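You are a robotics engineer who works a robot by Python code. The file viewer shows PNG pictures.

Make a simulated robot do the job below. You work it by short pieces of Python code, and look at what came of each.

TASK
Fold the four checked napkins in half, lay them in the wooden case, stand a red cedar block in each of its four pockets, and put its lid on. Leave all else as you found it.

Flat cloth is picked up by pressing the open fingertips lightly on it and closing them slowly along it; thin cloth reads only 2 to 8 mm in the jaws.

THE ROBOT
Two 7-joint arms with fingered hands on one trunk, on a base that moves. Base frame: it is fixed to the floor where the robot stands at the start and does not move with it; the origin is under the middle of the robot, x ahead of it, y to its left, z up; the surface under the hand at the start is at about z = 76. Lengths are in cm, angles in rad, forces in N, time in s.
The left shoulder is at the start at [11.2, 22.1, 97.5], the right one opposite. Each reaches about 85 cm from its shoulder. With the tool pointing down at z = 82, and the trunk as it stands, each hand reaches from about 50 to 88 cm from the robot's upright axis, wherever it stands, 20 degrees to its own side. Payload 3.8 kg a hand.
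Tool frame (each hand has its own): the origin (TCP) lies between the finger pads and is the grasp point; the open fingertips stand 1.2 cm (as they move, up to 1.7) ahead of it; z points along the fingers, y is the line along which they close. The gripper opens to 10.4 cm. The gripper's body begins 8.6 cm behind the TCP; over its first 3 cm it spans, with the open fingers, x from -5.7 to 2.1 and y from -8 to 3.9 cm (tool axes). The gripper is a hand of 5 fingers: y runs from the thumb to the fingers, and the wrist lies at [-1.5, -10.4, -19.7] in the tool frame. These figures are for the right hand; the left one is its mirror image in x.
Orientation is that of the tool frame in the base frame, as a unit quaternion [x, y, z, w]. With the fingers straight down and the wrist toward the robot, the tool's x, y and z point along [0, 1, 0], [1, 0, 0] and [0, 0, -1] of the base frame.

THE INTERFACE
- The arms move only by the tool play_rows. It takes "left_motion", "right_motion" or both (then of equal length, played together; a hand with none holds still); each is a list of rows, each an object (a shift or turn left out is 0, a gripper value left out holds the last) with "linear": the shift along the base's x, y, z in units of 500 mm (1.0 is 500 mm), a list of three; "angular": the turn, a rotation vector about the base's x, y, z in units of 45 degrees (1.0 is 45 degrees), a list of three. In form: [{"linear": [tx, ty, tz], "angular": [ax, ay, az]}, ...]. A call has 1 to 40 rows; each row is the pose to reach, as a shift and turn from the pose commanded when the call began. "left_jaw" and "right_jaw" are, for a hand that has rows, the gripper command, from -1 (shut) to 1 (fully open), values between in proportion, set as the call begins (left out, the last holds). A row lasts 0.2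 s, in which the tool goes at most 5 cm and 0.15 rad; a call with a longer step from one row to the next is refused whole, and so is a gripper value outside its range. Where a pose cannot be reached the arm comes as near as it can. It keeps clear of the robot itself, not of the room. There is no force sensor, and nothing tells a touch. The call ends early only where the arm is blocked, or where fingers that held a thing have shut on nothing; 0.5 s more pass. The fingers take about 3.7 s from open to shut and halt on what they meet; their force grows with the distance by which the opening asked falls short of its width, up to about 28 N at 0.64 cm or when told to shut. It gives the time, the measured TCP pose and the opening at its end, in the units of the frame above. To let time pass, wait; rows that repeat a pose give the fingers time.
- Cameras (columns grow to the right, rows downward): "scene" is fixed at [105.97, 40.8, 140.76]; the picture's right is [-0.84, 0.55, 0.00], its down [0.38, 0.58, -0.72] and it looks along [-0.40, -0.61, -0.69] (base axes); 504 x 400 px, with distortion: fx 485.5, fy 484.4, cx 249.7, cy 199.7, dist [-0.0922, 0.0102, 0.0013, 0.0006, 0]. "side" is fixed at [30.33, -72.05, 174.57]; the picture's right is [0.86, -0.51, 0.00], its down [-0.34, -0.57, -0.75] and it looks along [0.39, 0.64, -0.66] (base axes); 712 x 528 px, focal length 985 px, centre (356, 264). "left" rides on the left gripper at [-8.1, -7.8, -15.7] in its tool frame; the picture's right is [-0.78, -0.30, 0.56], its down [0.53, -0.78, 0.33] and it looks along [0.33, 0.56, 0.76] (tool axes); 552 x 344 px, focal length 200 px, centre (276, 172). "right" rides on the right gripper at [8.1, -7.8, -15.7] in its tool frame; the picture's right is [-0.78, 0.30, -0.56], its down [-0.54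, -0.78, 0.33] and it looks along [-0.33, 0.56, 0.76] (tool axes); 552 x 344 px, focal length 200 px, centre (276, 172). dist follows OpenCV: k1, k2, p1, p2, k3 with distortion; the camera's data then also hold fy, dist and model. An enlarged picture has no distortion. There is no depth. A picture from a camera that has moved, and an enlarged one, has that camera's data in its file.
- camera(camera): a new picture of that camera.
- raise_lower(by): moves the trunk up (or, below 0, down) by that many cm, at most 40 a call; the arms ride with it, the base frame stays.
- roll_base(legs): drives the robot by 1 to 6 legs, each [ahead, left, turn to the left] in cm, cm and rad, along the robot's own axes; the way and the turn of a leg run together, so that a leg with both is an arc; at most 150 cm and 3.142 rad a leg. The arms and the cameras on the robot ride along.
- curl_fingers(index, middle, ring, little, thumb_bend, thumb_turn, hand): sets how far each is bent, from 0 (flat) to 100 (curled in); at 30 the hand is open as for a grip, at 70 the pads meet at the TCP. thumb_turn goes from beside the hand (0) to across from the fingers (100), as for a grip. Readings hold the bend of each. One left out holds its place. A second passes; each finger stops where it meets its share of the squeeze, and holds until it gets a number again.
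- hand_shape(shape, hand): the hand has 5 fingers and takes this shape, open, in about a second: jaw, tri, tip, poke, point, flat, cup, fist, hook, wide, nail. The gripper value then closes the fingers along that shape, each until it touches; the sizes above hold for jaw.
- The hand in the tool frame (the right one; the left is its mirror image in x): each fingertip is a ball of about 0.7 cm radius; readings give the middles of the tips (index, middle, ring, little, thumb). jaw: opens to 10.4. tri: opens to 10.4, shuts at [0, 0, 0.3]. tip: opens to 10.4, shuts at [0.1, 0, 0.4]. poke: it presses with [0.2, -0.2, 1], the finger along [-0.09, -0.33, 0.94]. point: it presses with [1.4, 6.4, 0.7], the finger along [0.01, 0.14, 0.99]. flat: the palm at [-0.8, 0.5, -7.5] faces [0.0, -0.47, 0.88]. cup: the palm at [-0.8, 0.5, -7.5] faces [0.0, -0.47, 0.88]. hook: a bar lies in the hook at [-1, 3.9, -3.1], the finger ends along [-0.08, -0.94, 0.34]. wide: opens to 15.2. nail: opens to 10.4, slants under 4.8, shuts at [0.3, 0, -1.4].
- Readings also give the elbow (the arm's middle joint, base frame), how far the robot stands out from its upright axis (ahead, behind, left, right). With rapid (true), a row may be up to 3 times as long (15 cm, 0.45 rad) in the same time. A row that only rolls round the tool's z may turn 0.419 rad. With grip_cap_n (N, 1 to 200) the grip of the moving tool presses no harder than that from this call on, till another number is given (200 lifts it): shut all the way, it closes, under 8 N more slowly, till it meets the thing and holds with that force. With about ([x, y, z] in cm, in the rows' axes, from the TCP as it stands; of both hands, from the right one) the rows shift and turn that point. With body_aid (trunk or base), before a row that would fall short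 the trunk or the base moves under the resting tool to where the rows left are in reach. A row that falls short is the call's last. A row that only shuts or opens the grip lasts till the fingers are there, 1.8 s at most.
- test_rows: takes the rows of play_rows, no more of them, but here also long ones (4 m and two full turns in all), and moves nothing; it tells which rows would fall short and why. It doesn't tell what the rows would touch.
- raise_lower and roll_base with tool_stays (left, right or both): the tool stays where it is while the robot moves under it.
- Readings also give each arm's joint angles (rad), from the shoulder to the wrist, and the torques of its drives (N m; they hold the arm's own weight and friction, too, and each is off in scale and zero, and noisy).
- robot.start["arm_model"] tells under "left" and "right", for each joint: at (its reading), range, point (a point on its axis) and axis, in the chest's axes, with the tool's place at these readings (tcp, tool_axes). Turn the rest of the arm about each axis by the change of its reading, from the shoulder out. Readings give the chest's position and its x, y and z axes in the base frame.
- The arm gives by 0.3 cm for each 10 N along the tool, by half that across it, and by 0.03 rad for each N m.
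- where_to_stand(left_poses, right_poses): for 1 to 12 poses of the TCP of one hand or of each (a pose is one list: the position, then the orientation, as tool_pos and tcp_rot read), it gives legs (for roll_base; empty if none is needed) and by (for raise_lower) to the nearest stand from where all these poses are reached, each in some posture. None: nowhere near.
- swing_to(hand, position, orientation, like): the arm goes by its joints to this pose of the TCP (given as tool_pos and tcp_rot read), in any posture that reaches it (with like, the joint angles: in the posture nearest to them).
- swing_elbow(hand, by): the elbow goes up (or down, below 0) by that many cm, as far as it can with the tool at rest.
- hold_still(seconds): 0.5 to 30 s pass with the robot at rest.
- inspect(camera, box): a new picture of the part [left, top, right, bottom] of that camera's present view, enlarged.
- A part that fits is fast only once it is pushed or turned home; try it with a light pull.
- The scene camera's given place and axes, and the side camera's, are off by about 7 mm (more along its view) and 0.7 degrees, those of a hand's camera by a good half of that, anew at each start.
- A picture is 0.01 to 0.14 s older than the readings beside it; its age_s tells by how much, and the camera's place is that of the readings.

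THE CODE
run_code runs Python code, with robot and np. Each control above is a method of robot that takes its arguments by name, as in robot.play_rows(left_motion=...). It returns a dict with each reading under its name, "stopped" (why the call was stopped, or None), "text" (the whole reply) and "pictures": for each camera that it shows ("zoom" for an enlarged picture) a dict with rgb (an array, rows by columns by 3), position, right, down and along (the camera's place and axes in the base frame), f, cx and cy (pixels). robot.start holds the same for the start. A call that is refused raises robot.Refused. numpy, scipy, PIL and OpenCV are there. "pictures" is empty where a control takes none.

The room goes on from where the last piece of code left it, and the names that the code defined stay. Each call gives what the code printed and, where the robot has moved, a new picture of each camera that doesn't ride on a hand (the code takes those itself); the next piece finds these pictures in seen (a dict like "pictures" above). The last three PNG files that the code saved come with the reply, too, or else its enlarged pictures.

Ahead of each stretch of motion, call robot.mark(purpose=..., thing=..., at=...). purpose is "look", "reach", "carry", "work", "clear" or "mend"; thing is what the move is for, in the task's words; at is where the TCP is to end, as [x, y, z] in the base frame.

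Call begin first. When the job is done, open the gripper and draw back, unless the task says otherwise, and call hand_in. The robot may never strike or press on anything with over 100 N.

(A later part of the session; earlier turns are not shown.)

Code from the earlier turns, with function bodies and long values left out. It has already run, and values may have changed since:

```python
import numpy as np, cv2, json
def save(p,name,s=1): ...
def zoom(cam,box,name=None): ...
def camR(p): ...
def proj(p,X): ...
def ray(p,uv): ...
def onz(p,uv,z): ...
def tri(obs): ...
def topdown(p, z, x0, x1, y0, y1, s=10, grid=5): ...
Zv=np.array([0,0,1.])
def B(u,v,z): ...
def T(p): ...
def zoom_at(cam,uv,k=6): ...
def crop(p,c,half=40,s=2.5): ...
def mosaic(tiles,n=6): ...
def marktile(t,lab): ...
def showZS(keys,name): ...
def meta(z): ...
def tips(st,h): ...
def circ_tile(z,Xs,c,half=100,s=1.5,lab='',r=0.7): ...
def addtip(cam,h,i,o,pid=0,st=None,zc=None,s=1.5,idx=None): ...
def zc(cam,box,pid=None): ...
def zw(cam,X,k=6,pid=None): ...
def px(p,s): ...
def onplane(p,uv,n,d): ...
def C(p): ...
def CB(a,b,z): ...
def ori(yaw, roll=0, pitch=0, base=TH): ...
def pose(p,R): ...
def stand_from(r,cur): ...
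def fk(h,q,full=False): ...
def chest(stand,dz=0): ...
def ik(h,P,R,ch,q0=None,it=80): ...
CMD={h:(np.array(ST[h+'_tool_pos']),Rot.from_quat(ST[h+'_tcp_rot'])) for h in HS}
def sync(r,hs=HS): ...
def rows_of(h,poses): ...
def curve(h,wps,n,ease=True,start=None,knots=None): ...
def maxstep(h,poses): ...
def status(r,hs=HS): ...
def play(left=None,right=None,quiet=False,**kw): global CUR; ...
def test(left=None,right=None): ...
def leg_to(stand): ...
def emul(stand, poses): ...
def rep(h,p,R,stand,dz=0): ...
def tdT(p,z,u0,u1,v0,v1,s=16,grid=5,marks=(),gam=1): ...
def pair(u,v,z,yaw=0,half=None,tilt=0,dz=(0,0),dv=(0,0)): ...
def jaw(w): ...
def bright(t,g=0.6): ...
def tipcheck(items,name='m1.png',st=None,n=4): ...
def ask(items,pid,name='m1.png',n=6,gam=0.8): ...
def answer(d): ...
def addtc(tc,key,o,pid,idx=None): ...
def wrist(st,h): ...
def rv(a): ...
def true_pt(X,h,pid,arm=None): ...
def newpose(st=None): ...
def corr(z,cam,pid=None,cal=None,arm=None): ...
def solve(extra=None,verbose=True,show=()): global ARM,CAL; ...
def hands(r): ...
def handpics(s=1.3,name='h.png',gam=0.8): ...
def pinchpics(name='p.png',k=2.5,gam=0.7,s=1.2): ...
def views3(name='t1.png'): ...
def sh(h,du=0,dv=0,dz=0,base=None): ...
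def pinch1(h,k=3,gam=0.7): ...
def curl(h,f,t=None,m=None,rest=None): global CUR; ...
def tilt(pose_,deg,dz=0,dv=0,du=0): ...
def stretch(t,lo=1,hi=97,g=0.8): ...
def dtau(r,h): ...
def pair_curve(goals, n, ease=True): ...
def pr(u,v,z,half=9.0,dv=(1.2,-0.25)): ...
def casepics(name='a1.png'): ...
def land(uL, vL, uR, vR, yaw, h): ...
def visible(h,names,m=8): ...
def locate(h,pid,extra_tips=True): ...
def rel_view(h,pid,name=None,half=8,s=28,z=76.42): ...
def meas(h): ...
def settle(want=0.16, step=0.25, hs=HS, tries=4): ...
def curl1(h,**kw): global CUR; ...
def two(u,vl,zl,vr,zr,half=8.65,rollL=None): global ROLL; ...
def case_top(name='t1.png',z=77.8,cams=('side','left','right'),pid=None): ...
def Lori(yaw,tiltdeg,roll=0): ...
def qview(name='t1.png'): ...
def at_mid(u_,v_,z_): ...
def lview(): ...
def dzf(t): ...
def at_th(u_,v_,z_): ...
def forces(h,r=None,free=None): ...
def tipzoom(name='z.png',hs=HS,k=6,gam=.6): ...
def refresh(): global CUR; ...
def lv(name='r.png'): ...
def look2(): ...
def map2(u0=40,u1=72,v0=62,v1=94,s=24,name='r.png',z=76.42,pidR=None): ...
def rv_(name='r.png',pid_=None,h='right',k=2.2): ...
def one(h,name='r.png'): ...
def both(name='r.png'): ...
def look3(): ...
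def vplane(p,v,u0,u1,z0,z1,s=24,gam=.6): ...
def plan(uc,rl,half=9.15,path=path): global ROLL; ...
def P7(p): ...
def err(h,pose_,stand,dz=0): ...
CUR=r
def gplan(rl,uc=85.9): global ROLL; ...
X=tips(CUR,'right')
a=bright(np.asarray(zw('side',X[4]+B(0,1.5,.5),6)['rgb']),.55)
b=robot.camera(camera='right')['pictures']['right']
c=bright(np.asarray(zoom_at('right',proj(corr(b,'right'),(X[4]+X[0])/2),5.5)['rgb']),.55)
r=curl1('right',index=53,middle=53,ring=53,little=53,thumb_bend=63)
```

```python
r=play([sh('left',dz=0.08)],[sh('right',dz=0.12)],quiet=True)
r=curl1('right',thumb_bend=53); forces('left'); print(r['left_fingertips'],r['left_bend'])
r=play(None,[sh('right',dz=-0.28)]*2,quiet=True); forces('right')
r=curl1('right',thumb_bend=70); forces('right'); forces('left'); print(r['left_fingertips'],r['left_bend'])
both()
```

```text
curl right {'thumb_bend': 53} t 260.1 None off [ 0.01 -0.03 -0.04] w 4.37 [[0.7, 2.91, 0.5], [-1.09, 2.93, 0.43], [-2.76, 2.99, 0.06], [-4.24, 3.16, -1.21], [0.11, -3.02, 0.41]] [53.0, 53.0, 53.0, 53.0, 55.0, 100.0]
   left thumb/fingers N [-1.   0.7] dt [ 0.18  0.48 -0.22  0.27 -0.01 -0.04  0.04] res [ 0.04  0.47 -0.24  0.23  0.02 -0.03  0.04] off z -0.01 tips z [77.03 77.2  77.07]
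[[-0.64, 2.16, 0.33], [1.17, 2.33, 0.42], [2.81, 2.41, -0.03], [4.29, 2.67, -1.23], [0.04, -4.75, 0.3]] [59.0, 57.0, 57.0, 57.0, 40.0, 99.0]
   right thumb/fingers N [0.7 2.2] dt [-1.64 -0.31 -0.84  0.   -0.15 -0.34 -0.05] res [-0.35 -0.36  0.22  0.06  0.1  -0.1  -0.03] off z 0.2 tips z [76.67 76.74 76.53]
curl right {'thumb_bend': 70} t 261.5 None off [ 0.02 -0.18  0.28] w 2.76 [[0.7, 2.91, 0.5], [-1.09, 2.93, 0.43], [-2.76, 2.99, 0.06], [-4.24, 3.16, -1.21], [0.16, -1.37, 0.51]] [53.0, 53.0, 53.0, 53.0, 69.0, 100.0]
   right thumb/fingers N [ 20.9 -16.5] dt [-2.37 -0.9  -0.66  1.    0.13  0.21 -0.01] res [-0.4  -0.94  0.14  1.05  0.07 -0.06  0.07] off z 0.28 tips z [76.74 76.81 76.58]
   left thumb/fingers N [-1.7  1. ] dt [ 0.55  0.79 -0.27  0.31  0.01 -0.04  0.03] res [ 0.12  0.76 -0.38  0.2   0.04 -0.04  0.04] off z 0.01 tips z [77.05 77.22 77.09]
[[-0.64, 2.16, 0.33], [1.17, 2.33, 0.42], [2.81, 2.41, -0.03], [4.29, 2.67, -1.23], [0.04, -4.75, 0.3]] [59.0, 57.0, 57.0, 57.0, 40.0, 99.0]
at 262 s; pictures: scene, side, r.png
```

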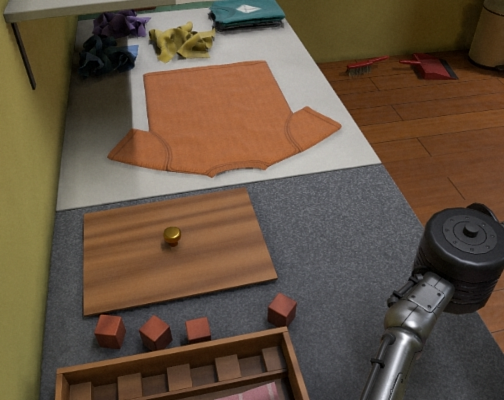

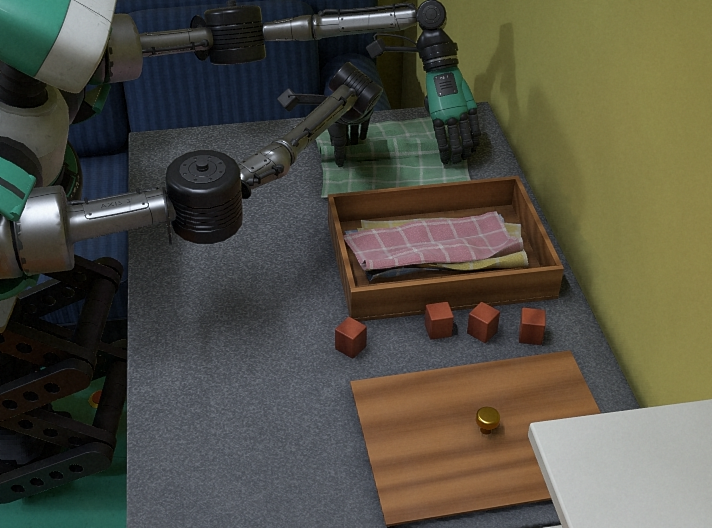

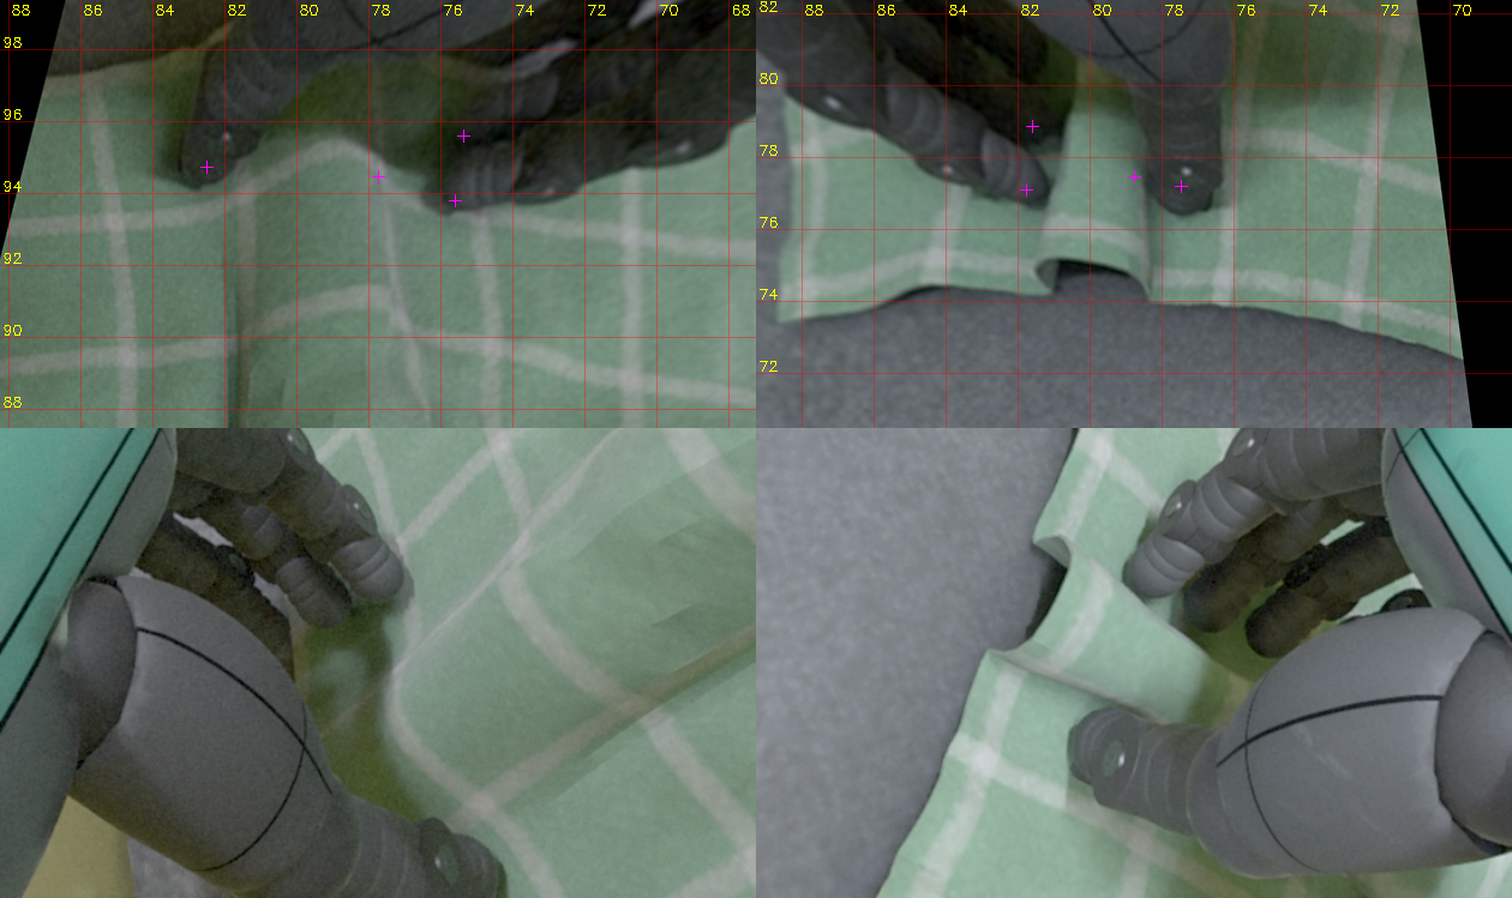

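```python
r=play([tilt(CMD['left'],-0.6,dz=-0.27)]*2,[tilt(CMD['right'],-0.8,dz=0.12)]*2,quiet=True); forces('left'); forces('right')
r=curl('right',73,74,m=70,rest=66); forces('right')
r=curl1('left',thumb_bend=62); forces('left')
both()
```

```text
left thumb/fingers N [0.5 1.3] dt [-1.05  0.62 -0.66 -0.26 -0.17 -0.09 -0.02] res [ 0.05  0.64 -0.13  0.    0.02 -0.02 -0.01] off z 0.16 tips z [76.95 77.13 76.92]
   right thumb/fingers N [ 9.  -7.5] dt [-1.24 -0.42  0.06  0.92  0.14  0.06  0.01] res [-0.59 -0.43  0.27  0.93  0.1  -0.08  0.05] off z 0.07 tips z [76.62 76.69 76.63]
curl right 73 t 263.3 None off [-0.07 -0.03  0.02] w 0.0 [[0.74, 0.95, 0.3], [-1.13, 0.85, 0.5], [-2.78, 1.29, 0.05], [-4.21, 1.44, -1.16], [0.37, -0.51, 0.13]] [69.0, 68.0, 66.0, 66.0, 73.0, 100.0] [15.46, 0.3, 5.72, -0.12, 0.29, 0.23, -0.01]
   right thumb/fingers N [-29.7  30. ] dt [-0.42  0.63 -0.32 -0.2  -0.12 -0.44  0.06] res [-0.18  0.61  0.17 -0.18  0.02 -0.03 -0.04] off z 0.02 tips z [76.73 76.52 76.86]
curl left {'thumb_bend': 62} t 264.7 None off [-0.06 -0.15  0.19] w 1.93 [[-0.64, 2.16, 0.33], [1.17, 2.33, 0.42], [2.81, 2.41, -0.03], [4.29, 2.67, -1.23], [-0.43, -1.31, 0.21]] [59.0, 57.0, 57.0, 57.0, 62.0, 100.0]
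   left thumb/fingers N [-10.4  12.5] dt [-1.31  1.02 -1.29 -0.36 -0.67 -0.04  0.01] res [ 0.16  0.96 -0.25 -0.02 -0.05  0.19  0.02] off z 0.19 tips z [76.99 77.16 77.05]
at 265 s; pictures: scene, side, r.png
```

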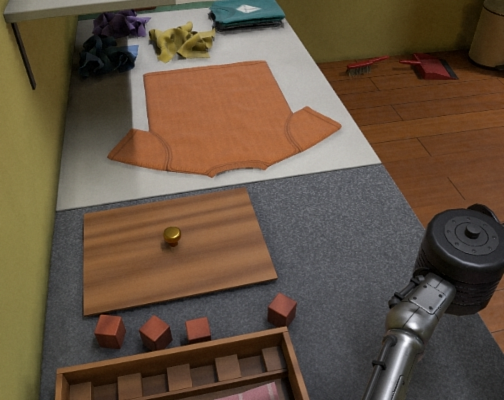

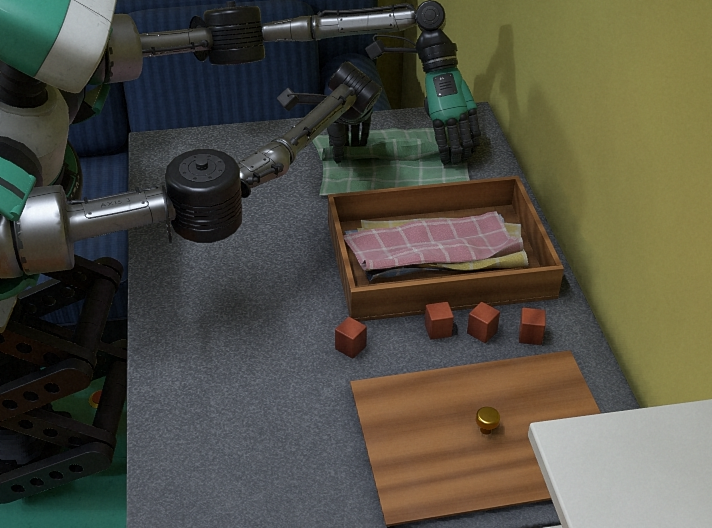

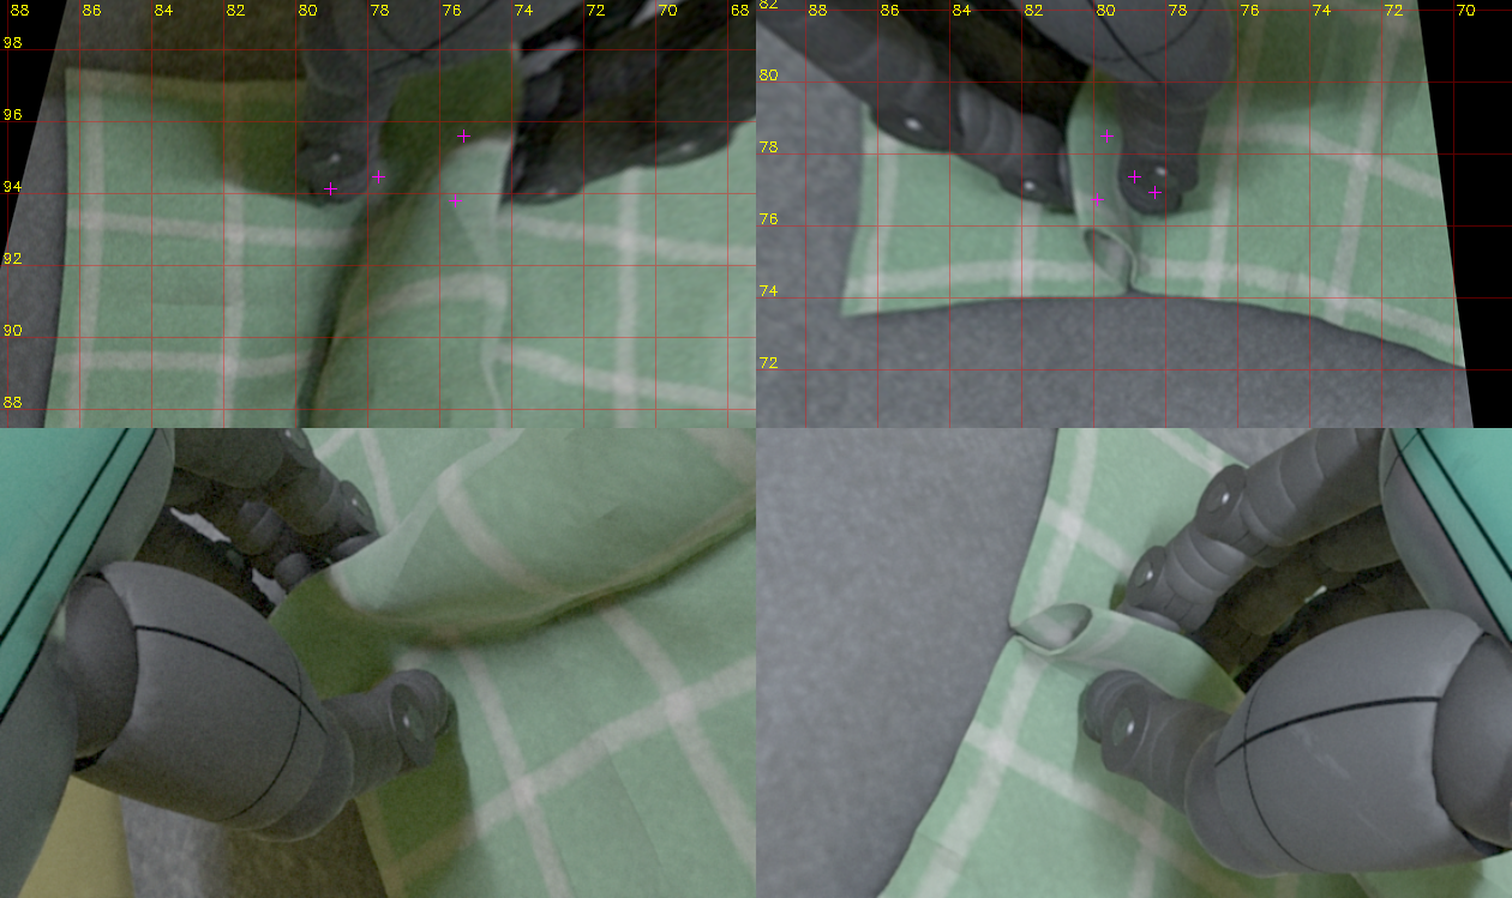

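```python
r=play([sh('left',dz=0.2)],[sh('right',dz=0.55)],quiet=True)
r=curl('left',73,74,m=70,rest=66)
r=curl1('right',thumb_bend=51,index=66,middle=66); forces('right')
both()
```

```text
curl left 73 t 266.6 None off [-0.04  0.02  0.16] w 0.16 [[-0.47, 0.26, 0.13], [1.05, 0.65, 0.4], [2.79, 1.24, 0.03], [4.35, 1.47, -1.22], [-0.3, -1.26, 0.41]] [72.0, 70.0, 66.0, 66.0, 69.0, 100.0] [17.05, 0.94, 3.28, 3.71, 0.93, 0.4, -0.08]
curl right {'thumb_bend': 51, 'index': 66, 'middle': 66} t 267.5 None off [-0.04 -0.08  0.06] w 2.99 [[0.58, 1.18, 0.39], [-1.06, 1.21, 0.37], [-2.78, 1.29, 0.05], [-4.21, 1.44, -1.16], [0.12, -3.21, 0.3]] [66.0, 66.0, 66.0, 66.0, 55.0, 100.0]
   right thumb/fingers N [-3.3  2.7] dt [ 0.04  0.33  0.25  0.2   0.   -0.1   0.01] res [-0.23  0.33  0.18  0.2   0.03 -0.04 -0.  ] off z 0.06 tips z [77.23 77.25 77.2 ]
at 268 s; pictures: scene, side, r.png
```

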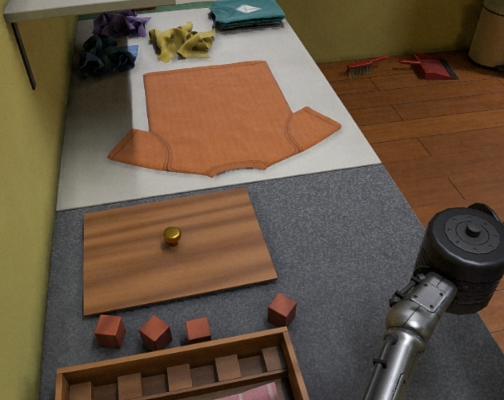

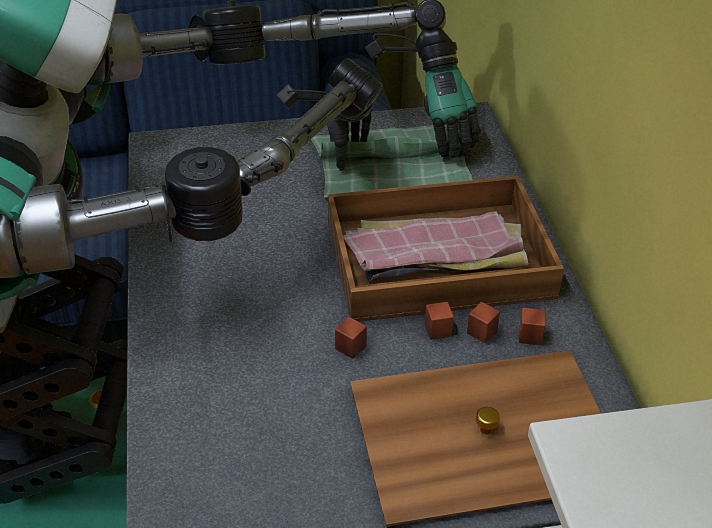

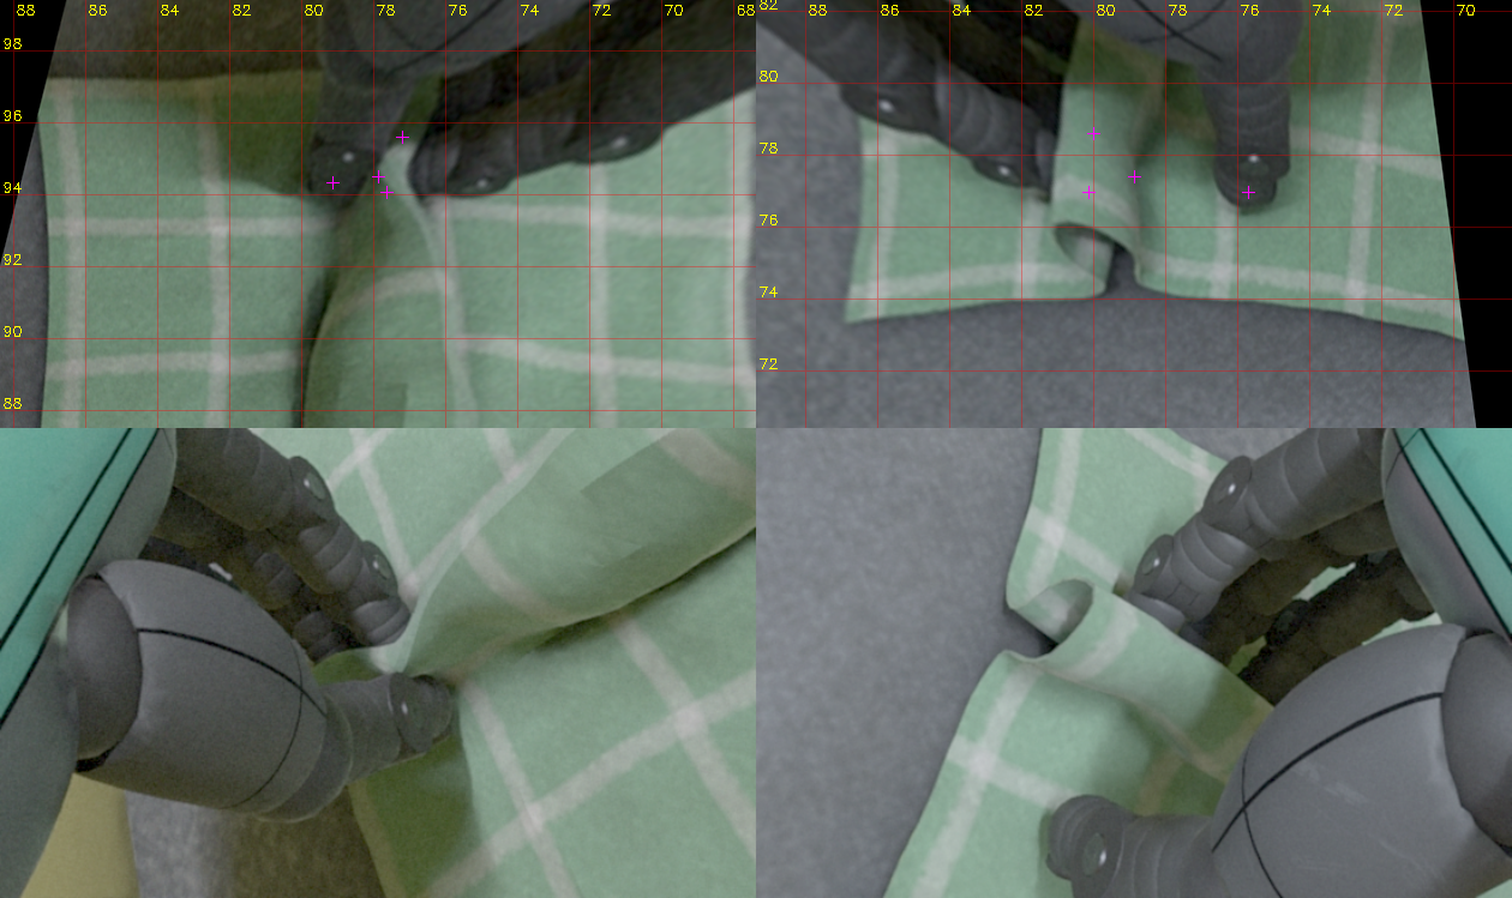

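```python
r=play([sh('left',dz=0.15)]*2,[tilt(CMD['right'],1.0,dz=-0.5),tilt(CMD['right'],1.0,dz=-0.7)],quiet=True); forces('right')
r=curl1('right',thumb_bend=70); forces('right')
one('right','p.png')
r=play(None,[sh('right',dz=0.15)]*2,quiet=True); forces('right'); print(r['right_fingertips'])
one('right')
```

```text
right thumb/fingers N [-0.5  2.3] dt [-0.99 -0.36 -0.67  0.29 -0.12 -0.21 -0.01] res [-0.15 -0.4   0.03  0.33  0.05 -0.04  0.  ] off z 0.2 tips z [76.69 76.7  76.61]
curl right {'thumb_bend': 70} t 269.7 None off [ 0.03 -0.22  0.29] w 1.17 [[0.58, 1.18, 0.39], [-1.06, 1.21, 0.37], [-2.78, 1.29, 0.05], [-4.21, 1.44, -1.16], [0.31, -1.39, 0.52]] [66.0, 66.0, 66.0, 66.0, 69.0, 100.0]
   right thumb/fingers N [ 24.3 -20.6] dt [-2.33 -1.41 -0.79  1.4   0.19  0.13  0.02] res [-0.77 -1.45 -0.07  1.45  0.22 -0.09  0.13] off z 0.29 tips z [76.77 76.79 76.55]
   right thumb/fingers N [10.7 -9. ] dt [-1.45 -0.68 -0.33  1.23  0.12  0.02  0.07] res [-0.75 -0.7   0.04  1.25  0.16 -0.06  0.12] off z 0.11 tips z [76.74 76.76 76.64]
[[0.58, 1.18, 0.39], [-1.06, 1.21, 0.37], [-2.78, 1.29, 0.05], [-4.21, 1.44, -1.16], [0.34, -1.14, 0.41]]
at 271 s; pictures: scene, side, p.png, r.png
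```

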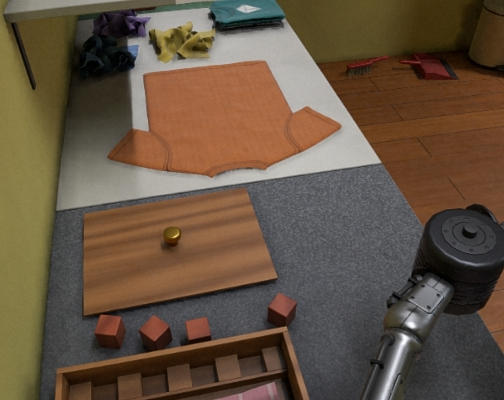

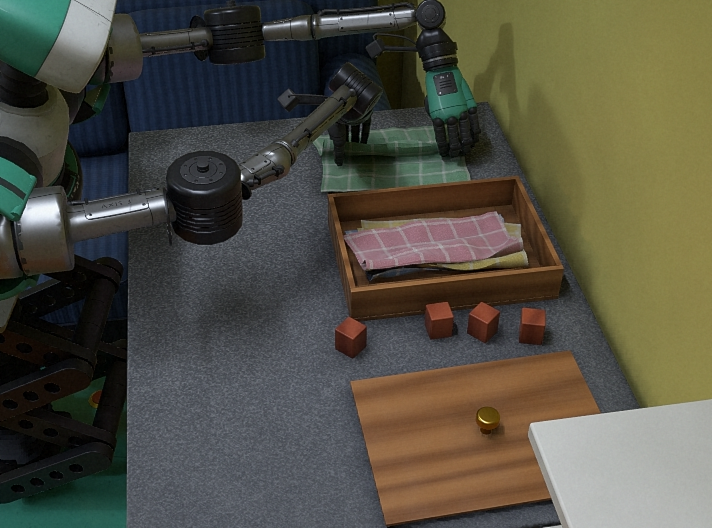

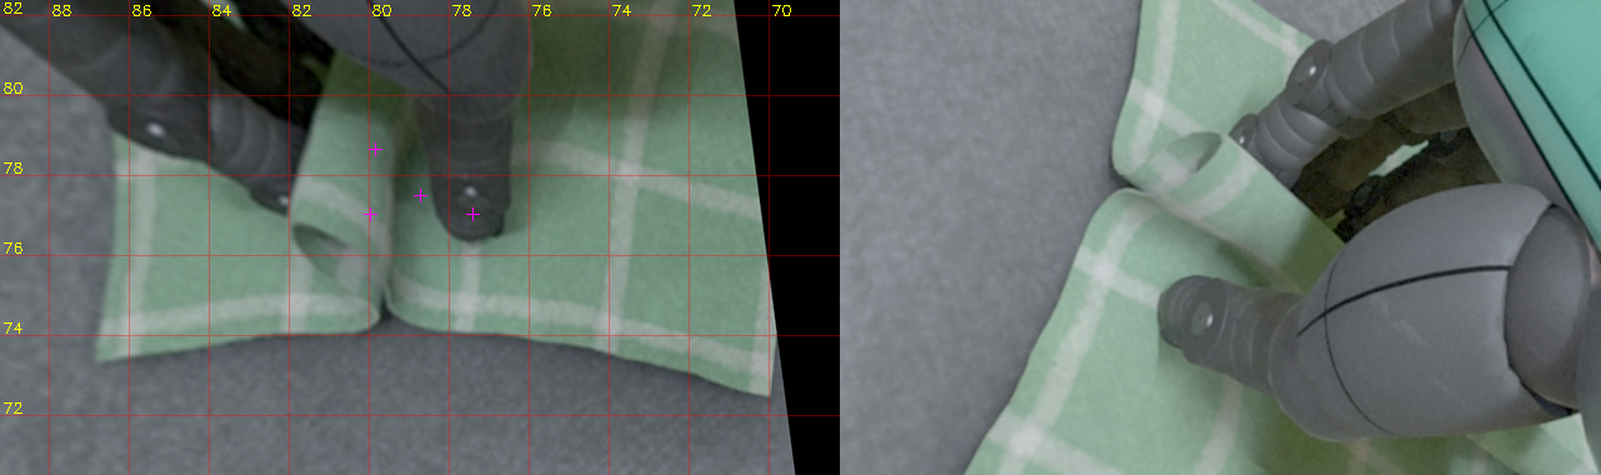

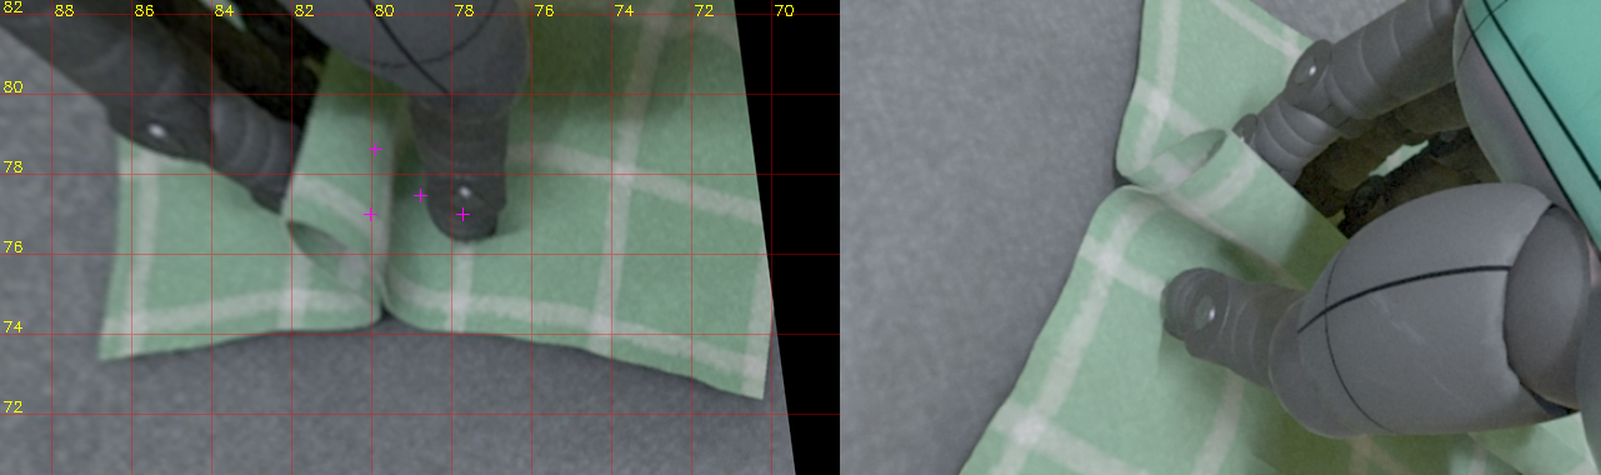

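```python
r=play(None,[sh('right',dz=-0.12)],quiet=True)
r=curl1('right',thumb_bend=79); forces('right')
one('right')
```

```text
curl right {'thumb_bend': 79} t 271.7 None off [-0.02 -0.11  0.15] w 0.0 [[0.6, 1.48, 0.41], [-1.17, 1.27, 0.48], [-2.78, 1.29, 0.05], [-4.21, 1.44, -1.16], [0.43, 0.19, -0.13]] [63.0, 65.0, 66.0, 66.0, 74.0, 100.0]
   right thumb/fingers N [ 3.3 -2. ] dt [-1.33 -0.19 -0.3   0.67  0.01 -0.07 -0.01] res [-0.79 -0.21  0.13  0.7   0.11 -0.01  0.01] off z 0.15 tips z [76.66 76.58 77.15]
at 272 s; pictures: scene, side, r.png
```

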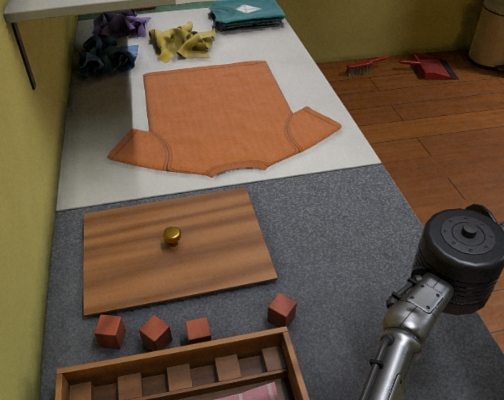

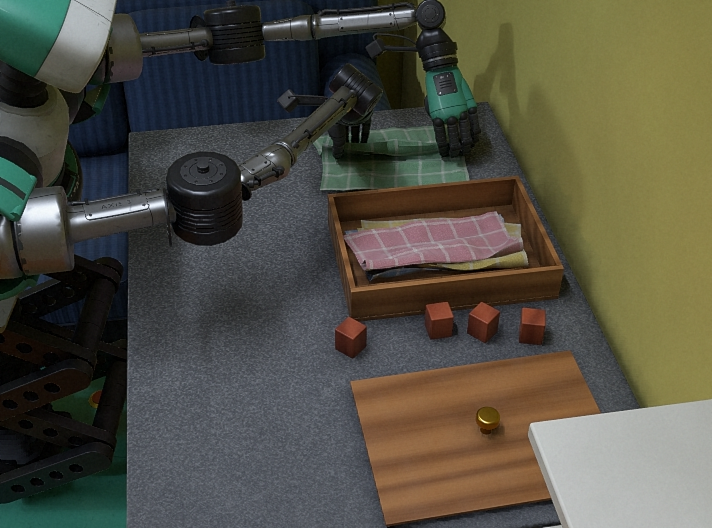

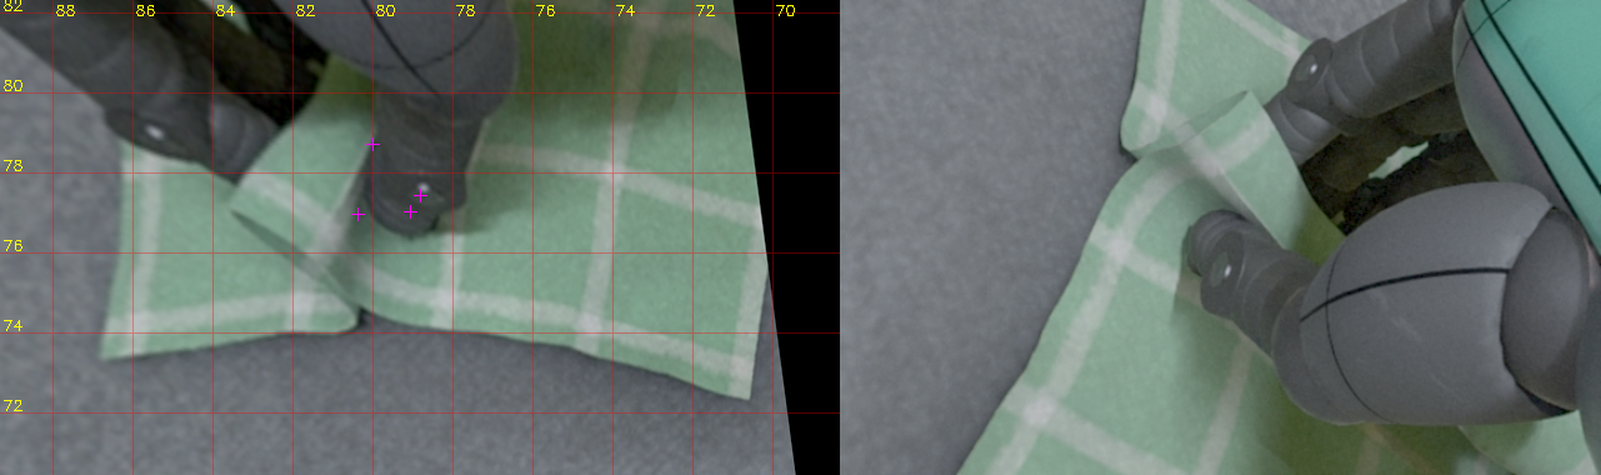

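```python
robot.mark(purpose='mend',thing='green napkin',at=list(CMD['right'][0]))
r=play(None,[sh('right',dz=0.6)],quiet=True)
r=curl1('right',thumb_bend=65,index=56,middle=56,ring=56,little=56); print(np.round(T(tips(CUR,'right')),2).tolist())
one('right')
```

```text
curl right {'thumb_bend': 65, 'index': 56, 'middle': 56, 'ring': 56, 'little': 56} t 273.1 None off [ 0.03 -0.03  0.02] w 2.48 [[0.64, 2.55, 0.36], [-1.13, 2.56, 0.35], [-2.86, 2.56, 0.03], [-4.19, 2.71, -1.3], [0.29, -1.42, 0.31]] [56.0, 56.0, 56.0, 57.0, 65.0, 100.0]
[[77.1, 81.54, 77.23], [78.86, 81.36, 77.23], [80.58, 81.17, 77.54], [81.92, 81.13, 78.87], [77.04, 77.55, 77.11]]
at 273 s; pictures: scene, side, r.png
```

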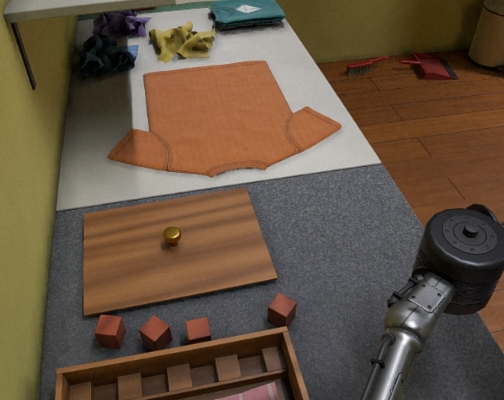

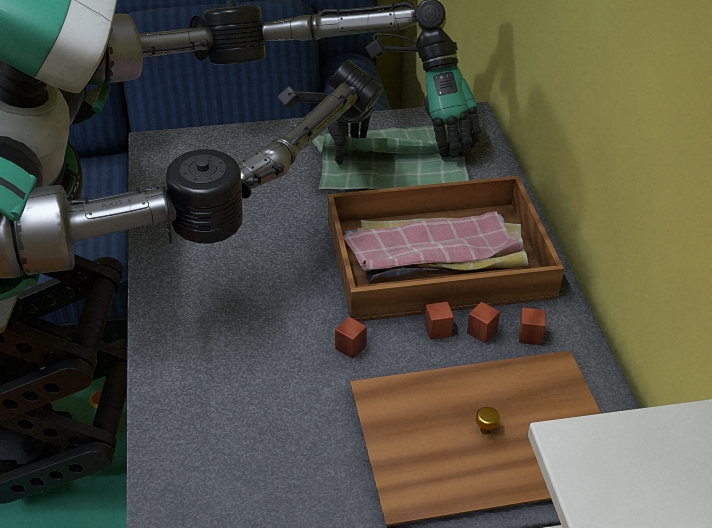

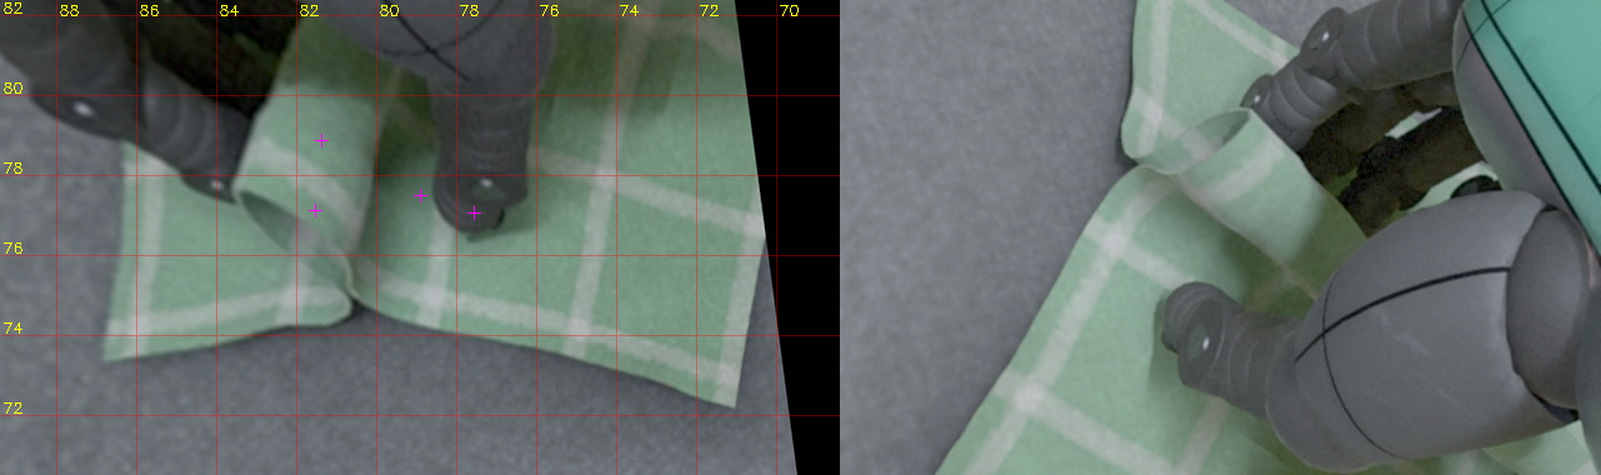

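```python
p0=tilt(CMD['right'],2.5,dz=-0.62,dv=-0.15)
r=play(None,[(p0[0]+0.2*Zv,p0[1]),p0],quiet=True); forces('right')
r=curl1('right',index=77,middle=74,ring=69,little=68); forces('right'); print(np.round(T(tips(CUR,'right')),2).tolist())
one('right')
```

```text
right thumb/fingers N [ 5.6 -2.4] dt [-2.25 -0.98 -0.57  0.55 -0.1  -0.25 -0.08] res [-0.85 -1.06  0.47  0.65  0.1  -0.12 -0.03] off z 0.19 tips z [76.89 76.89 76.6 ]
curl right {'index': 77, 'middle': 74, 'ring': 69, 'little': 68} t 275.2 None off [-0.02  0.04  0.22] w 0.02 [[0.48, -0.25, -0.57], [-1.09, -0.14, -0.33], [-2.71, 0.86, 0.0], [-4.3, 1.23, -1.24], [0.22, -1.57, 0.33]] [75.0, 74.0, 69.0, 68.0, 64.0, 100.0]
   right thumb/fingers N [-13.3  17.1] dt [-1.83  0.17 -1.25  0.21 -0.42 -0.47 -0.04] res [-0.08  0.05  0.31  0.36 -0.07 -0.02 -0.06] off z 0.22 tips z [77.61 77.37 76.6 ]
[[76.93, 78.59, 77.61], [78.5, 78.56, 77.37], [80.22, 79.42, 77.12], [81.83, 79.52, 78.38], [77.05, 77.33, 76.6]]
at 275 s; pictures: scene, side, r.png
```

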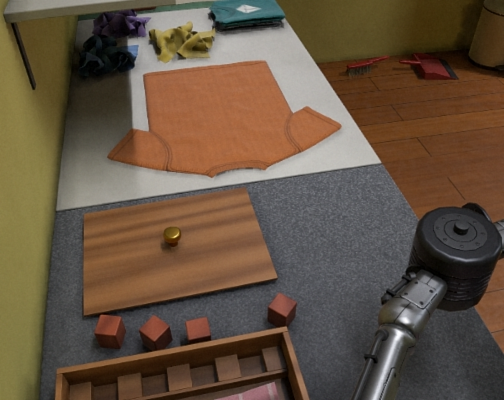

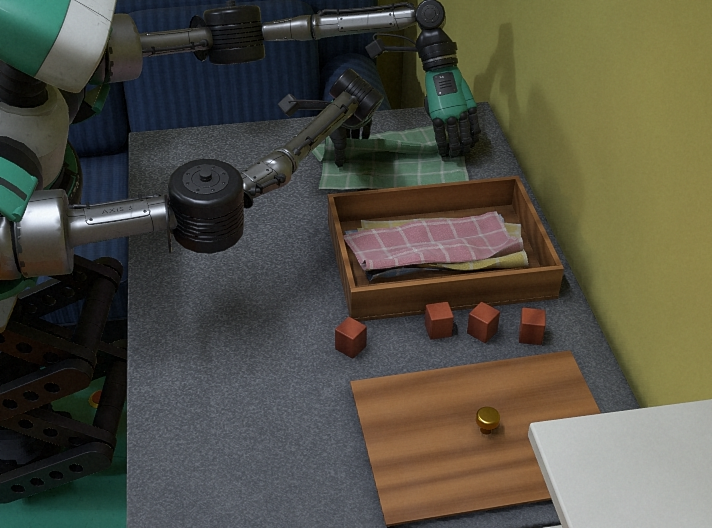

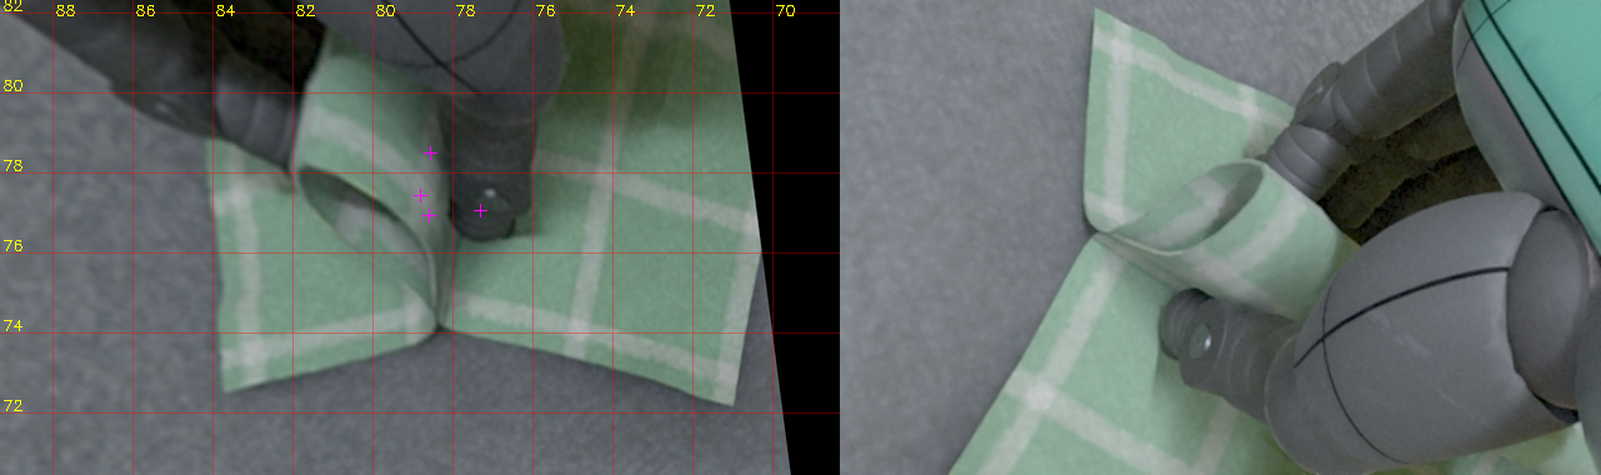

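```python
r=play(None,[tilt(CMD['right'],-3,dz=0.3)],quiet=True)
r=curl('right',73,74,m=70,rest=66); forces('right')
one('right','p.png')
robot.mark(purpose='work',thing='green napkin',at=list(B(94.8,77.5,84)))
ROLL={'left':11,'right':0}; PIT={'left':0,'right':0}
gl=pair(86,0,0,-3,half=8)['left'][1]; gr=pair(86,0,0,-4,half=8)['right'][1]
L=curve('left',[(B(94.8,77.6,84.0),gl)],5); R_=curve('right',[(B(77.2,78.6,81.4),gr)],5)
print(test(L,R_).split('\n')[0])
r=play(L,R_); hands(r)
c=(np.array(CUR['left_tool_pos'])+CUR['right_tool_pos'])/2-2*Zv
save(bright(np.asarray(zw('side',c,3.5)['rgb']),.6),'s.png',1.3); handpics(1.4,gam=.6)
```

```text
curl right 73 t 276.9 None off [-0.03 -0.1   0.05] w 0.0 [[0.63, 0.31, 0.15], [-1.06, 0.69, 0.46], [-2.74, 1.33, 0.02], [-4.31, 1.41, -1.19], [0.21, -1.11, 0.37]] [72.0, 70.0, 66.0, 66.0, 70.0, 100.0] [15.1, -0.69, 6.19, 0.8, 0.5, 0.6, -0.04]
   right thumb/fingers N [ 0.7 -0.4] dt [-0.78 -0.36  0.15  0.72  0.09 -0.07  0.03] res [-0.67 -0.36  0.23  0.73  0.11 -0.06  0.03] off z 0.05 tips z [77.06 76.75 76.78]
every row is in reach
t 278.4 stopped None base [17.7 65.6] -11.8 chest z 98.96
left at [94.74 77.54 83.9 ] off [-0.06 -0.06 -0.1 ] [0.  0.1 0.1] w 0.0 q [1.841, 0.579, -1.014, 0.709, 1.719, -1.506, -1.374] elb [61. 93. 97.]
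right at [77.15 78.6  81.42] off [-0.05 -0.    0.02] [ 0.2  0.3 -0.1] w 0.0 q [1.988, -0.262, -1.517, 0.745, 2.014, -1.148, -0.778] elb [53. 47. 99.]
left [[-0.43, 0.46, 0.21], [1.05, 0.65, 0.4], [2.79, 1.24, 0.03], [4.35, 1.47, -1.22], [-0.39, -1.2, 0.43]] [72.0, 70.0, 66.0, 66.0, 70.0, 100.0] [18.4, 1.55, 4.32, 3.64, 0.91, 0.73, -0.16]
right [[0.61, 0.44, 0.06], [-1.06, 0.69, 0.46], [-2.74, 1.33, 0.02], [-4.31, 1.41, -1.19], [0.23, -0.96, 0.38]] [72.0, 70.0, 66.0, 66.0, 70.0, 100.0] [16.12, 0.62, 6.0, 0.44, 0.49, 0.51, 0.02]
at 278 s; pictures: scene, side, p.png, s.png, h.png
```

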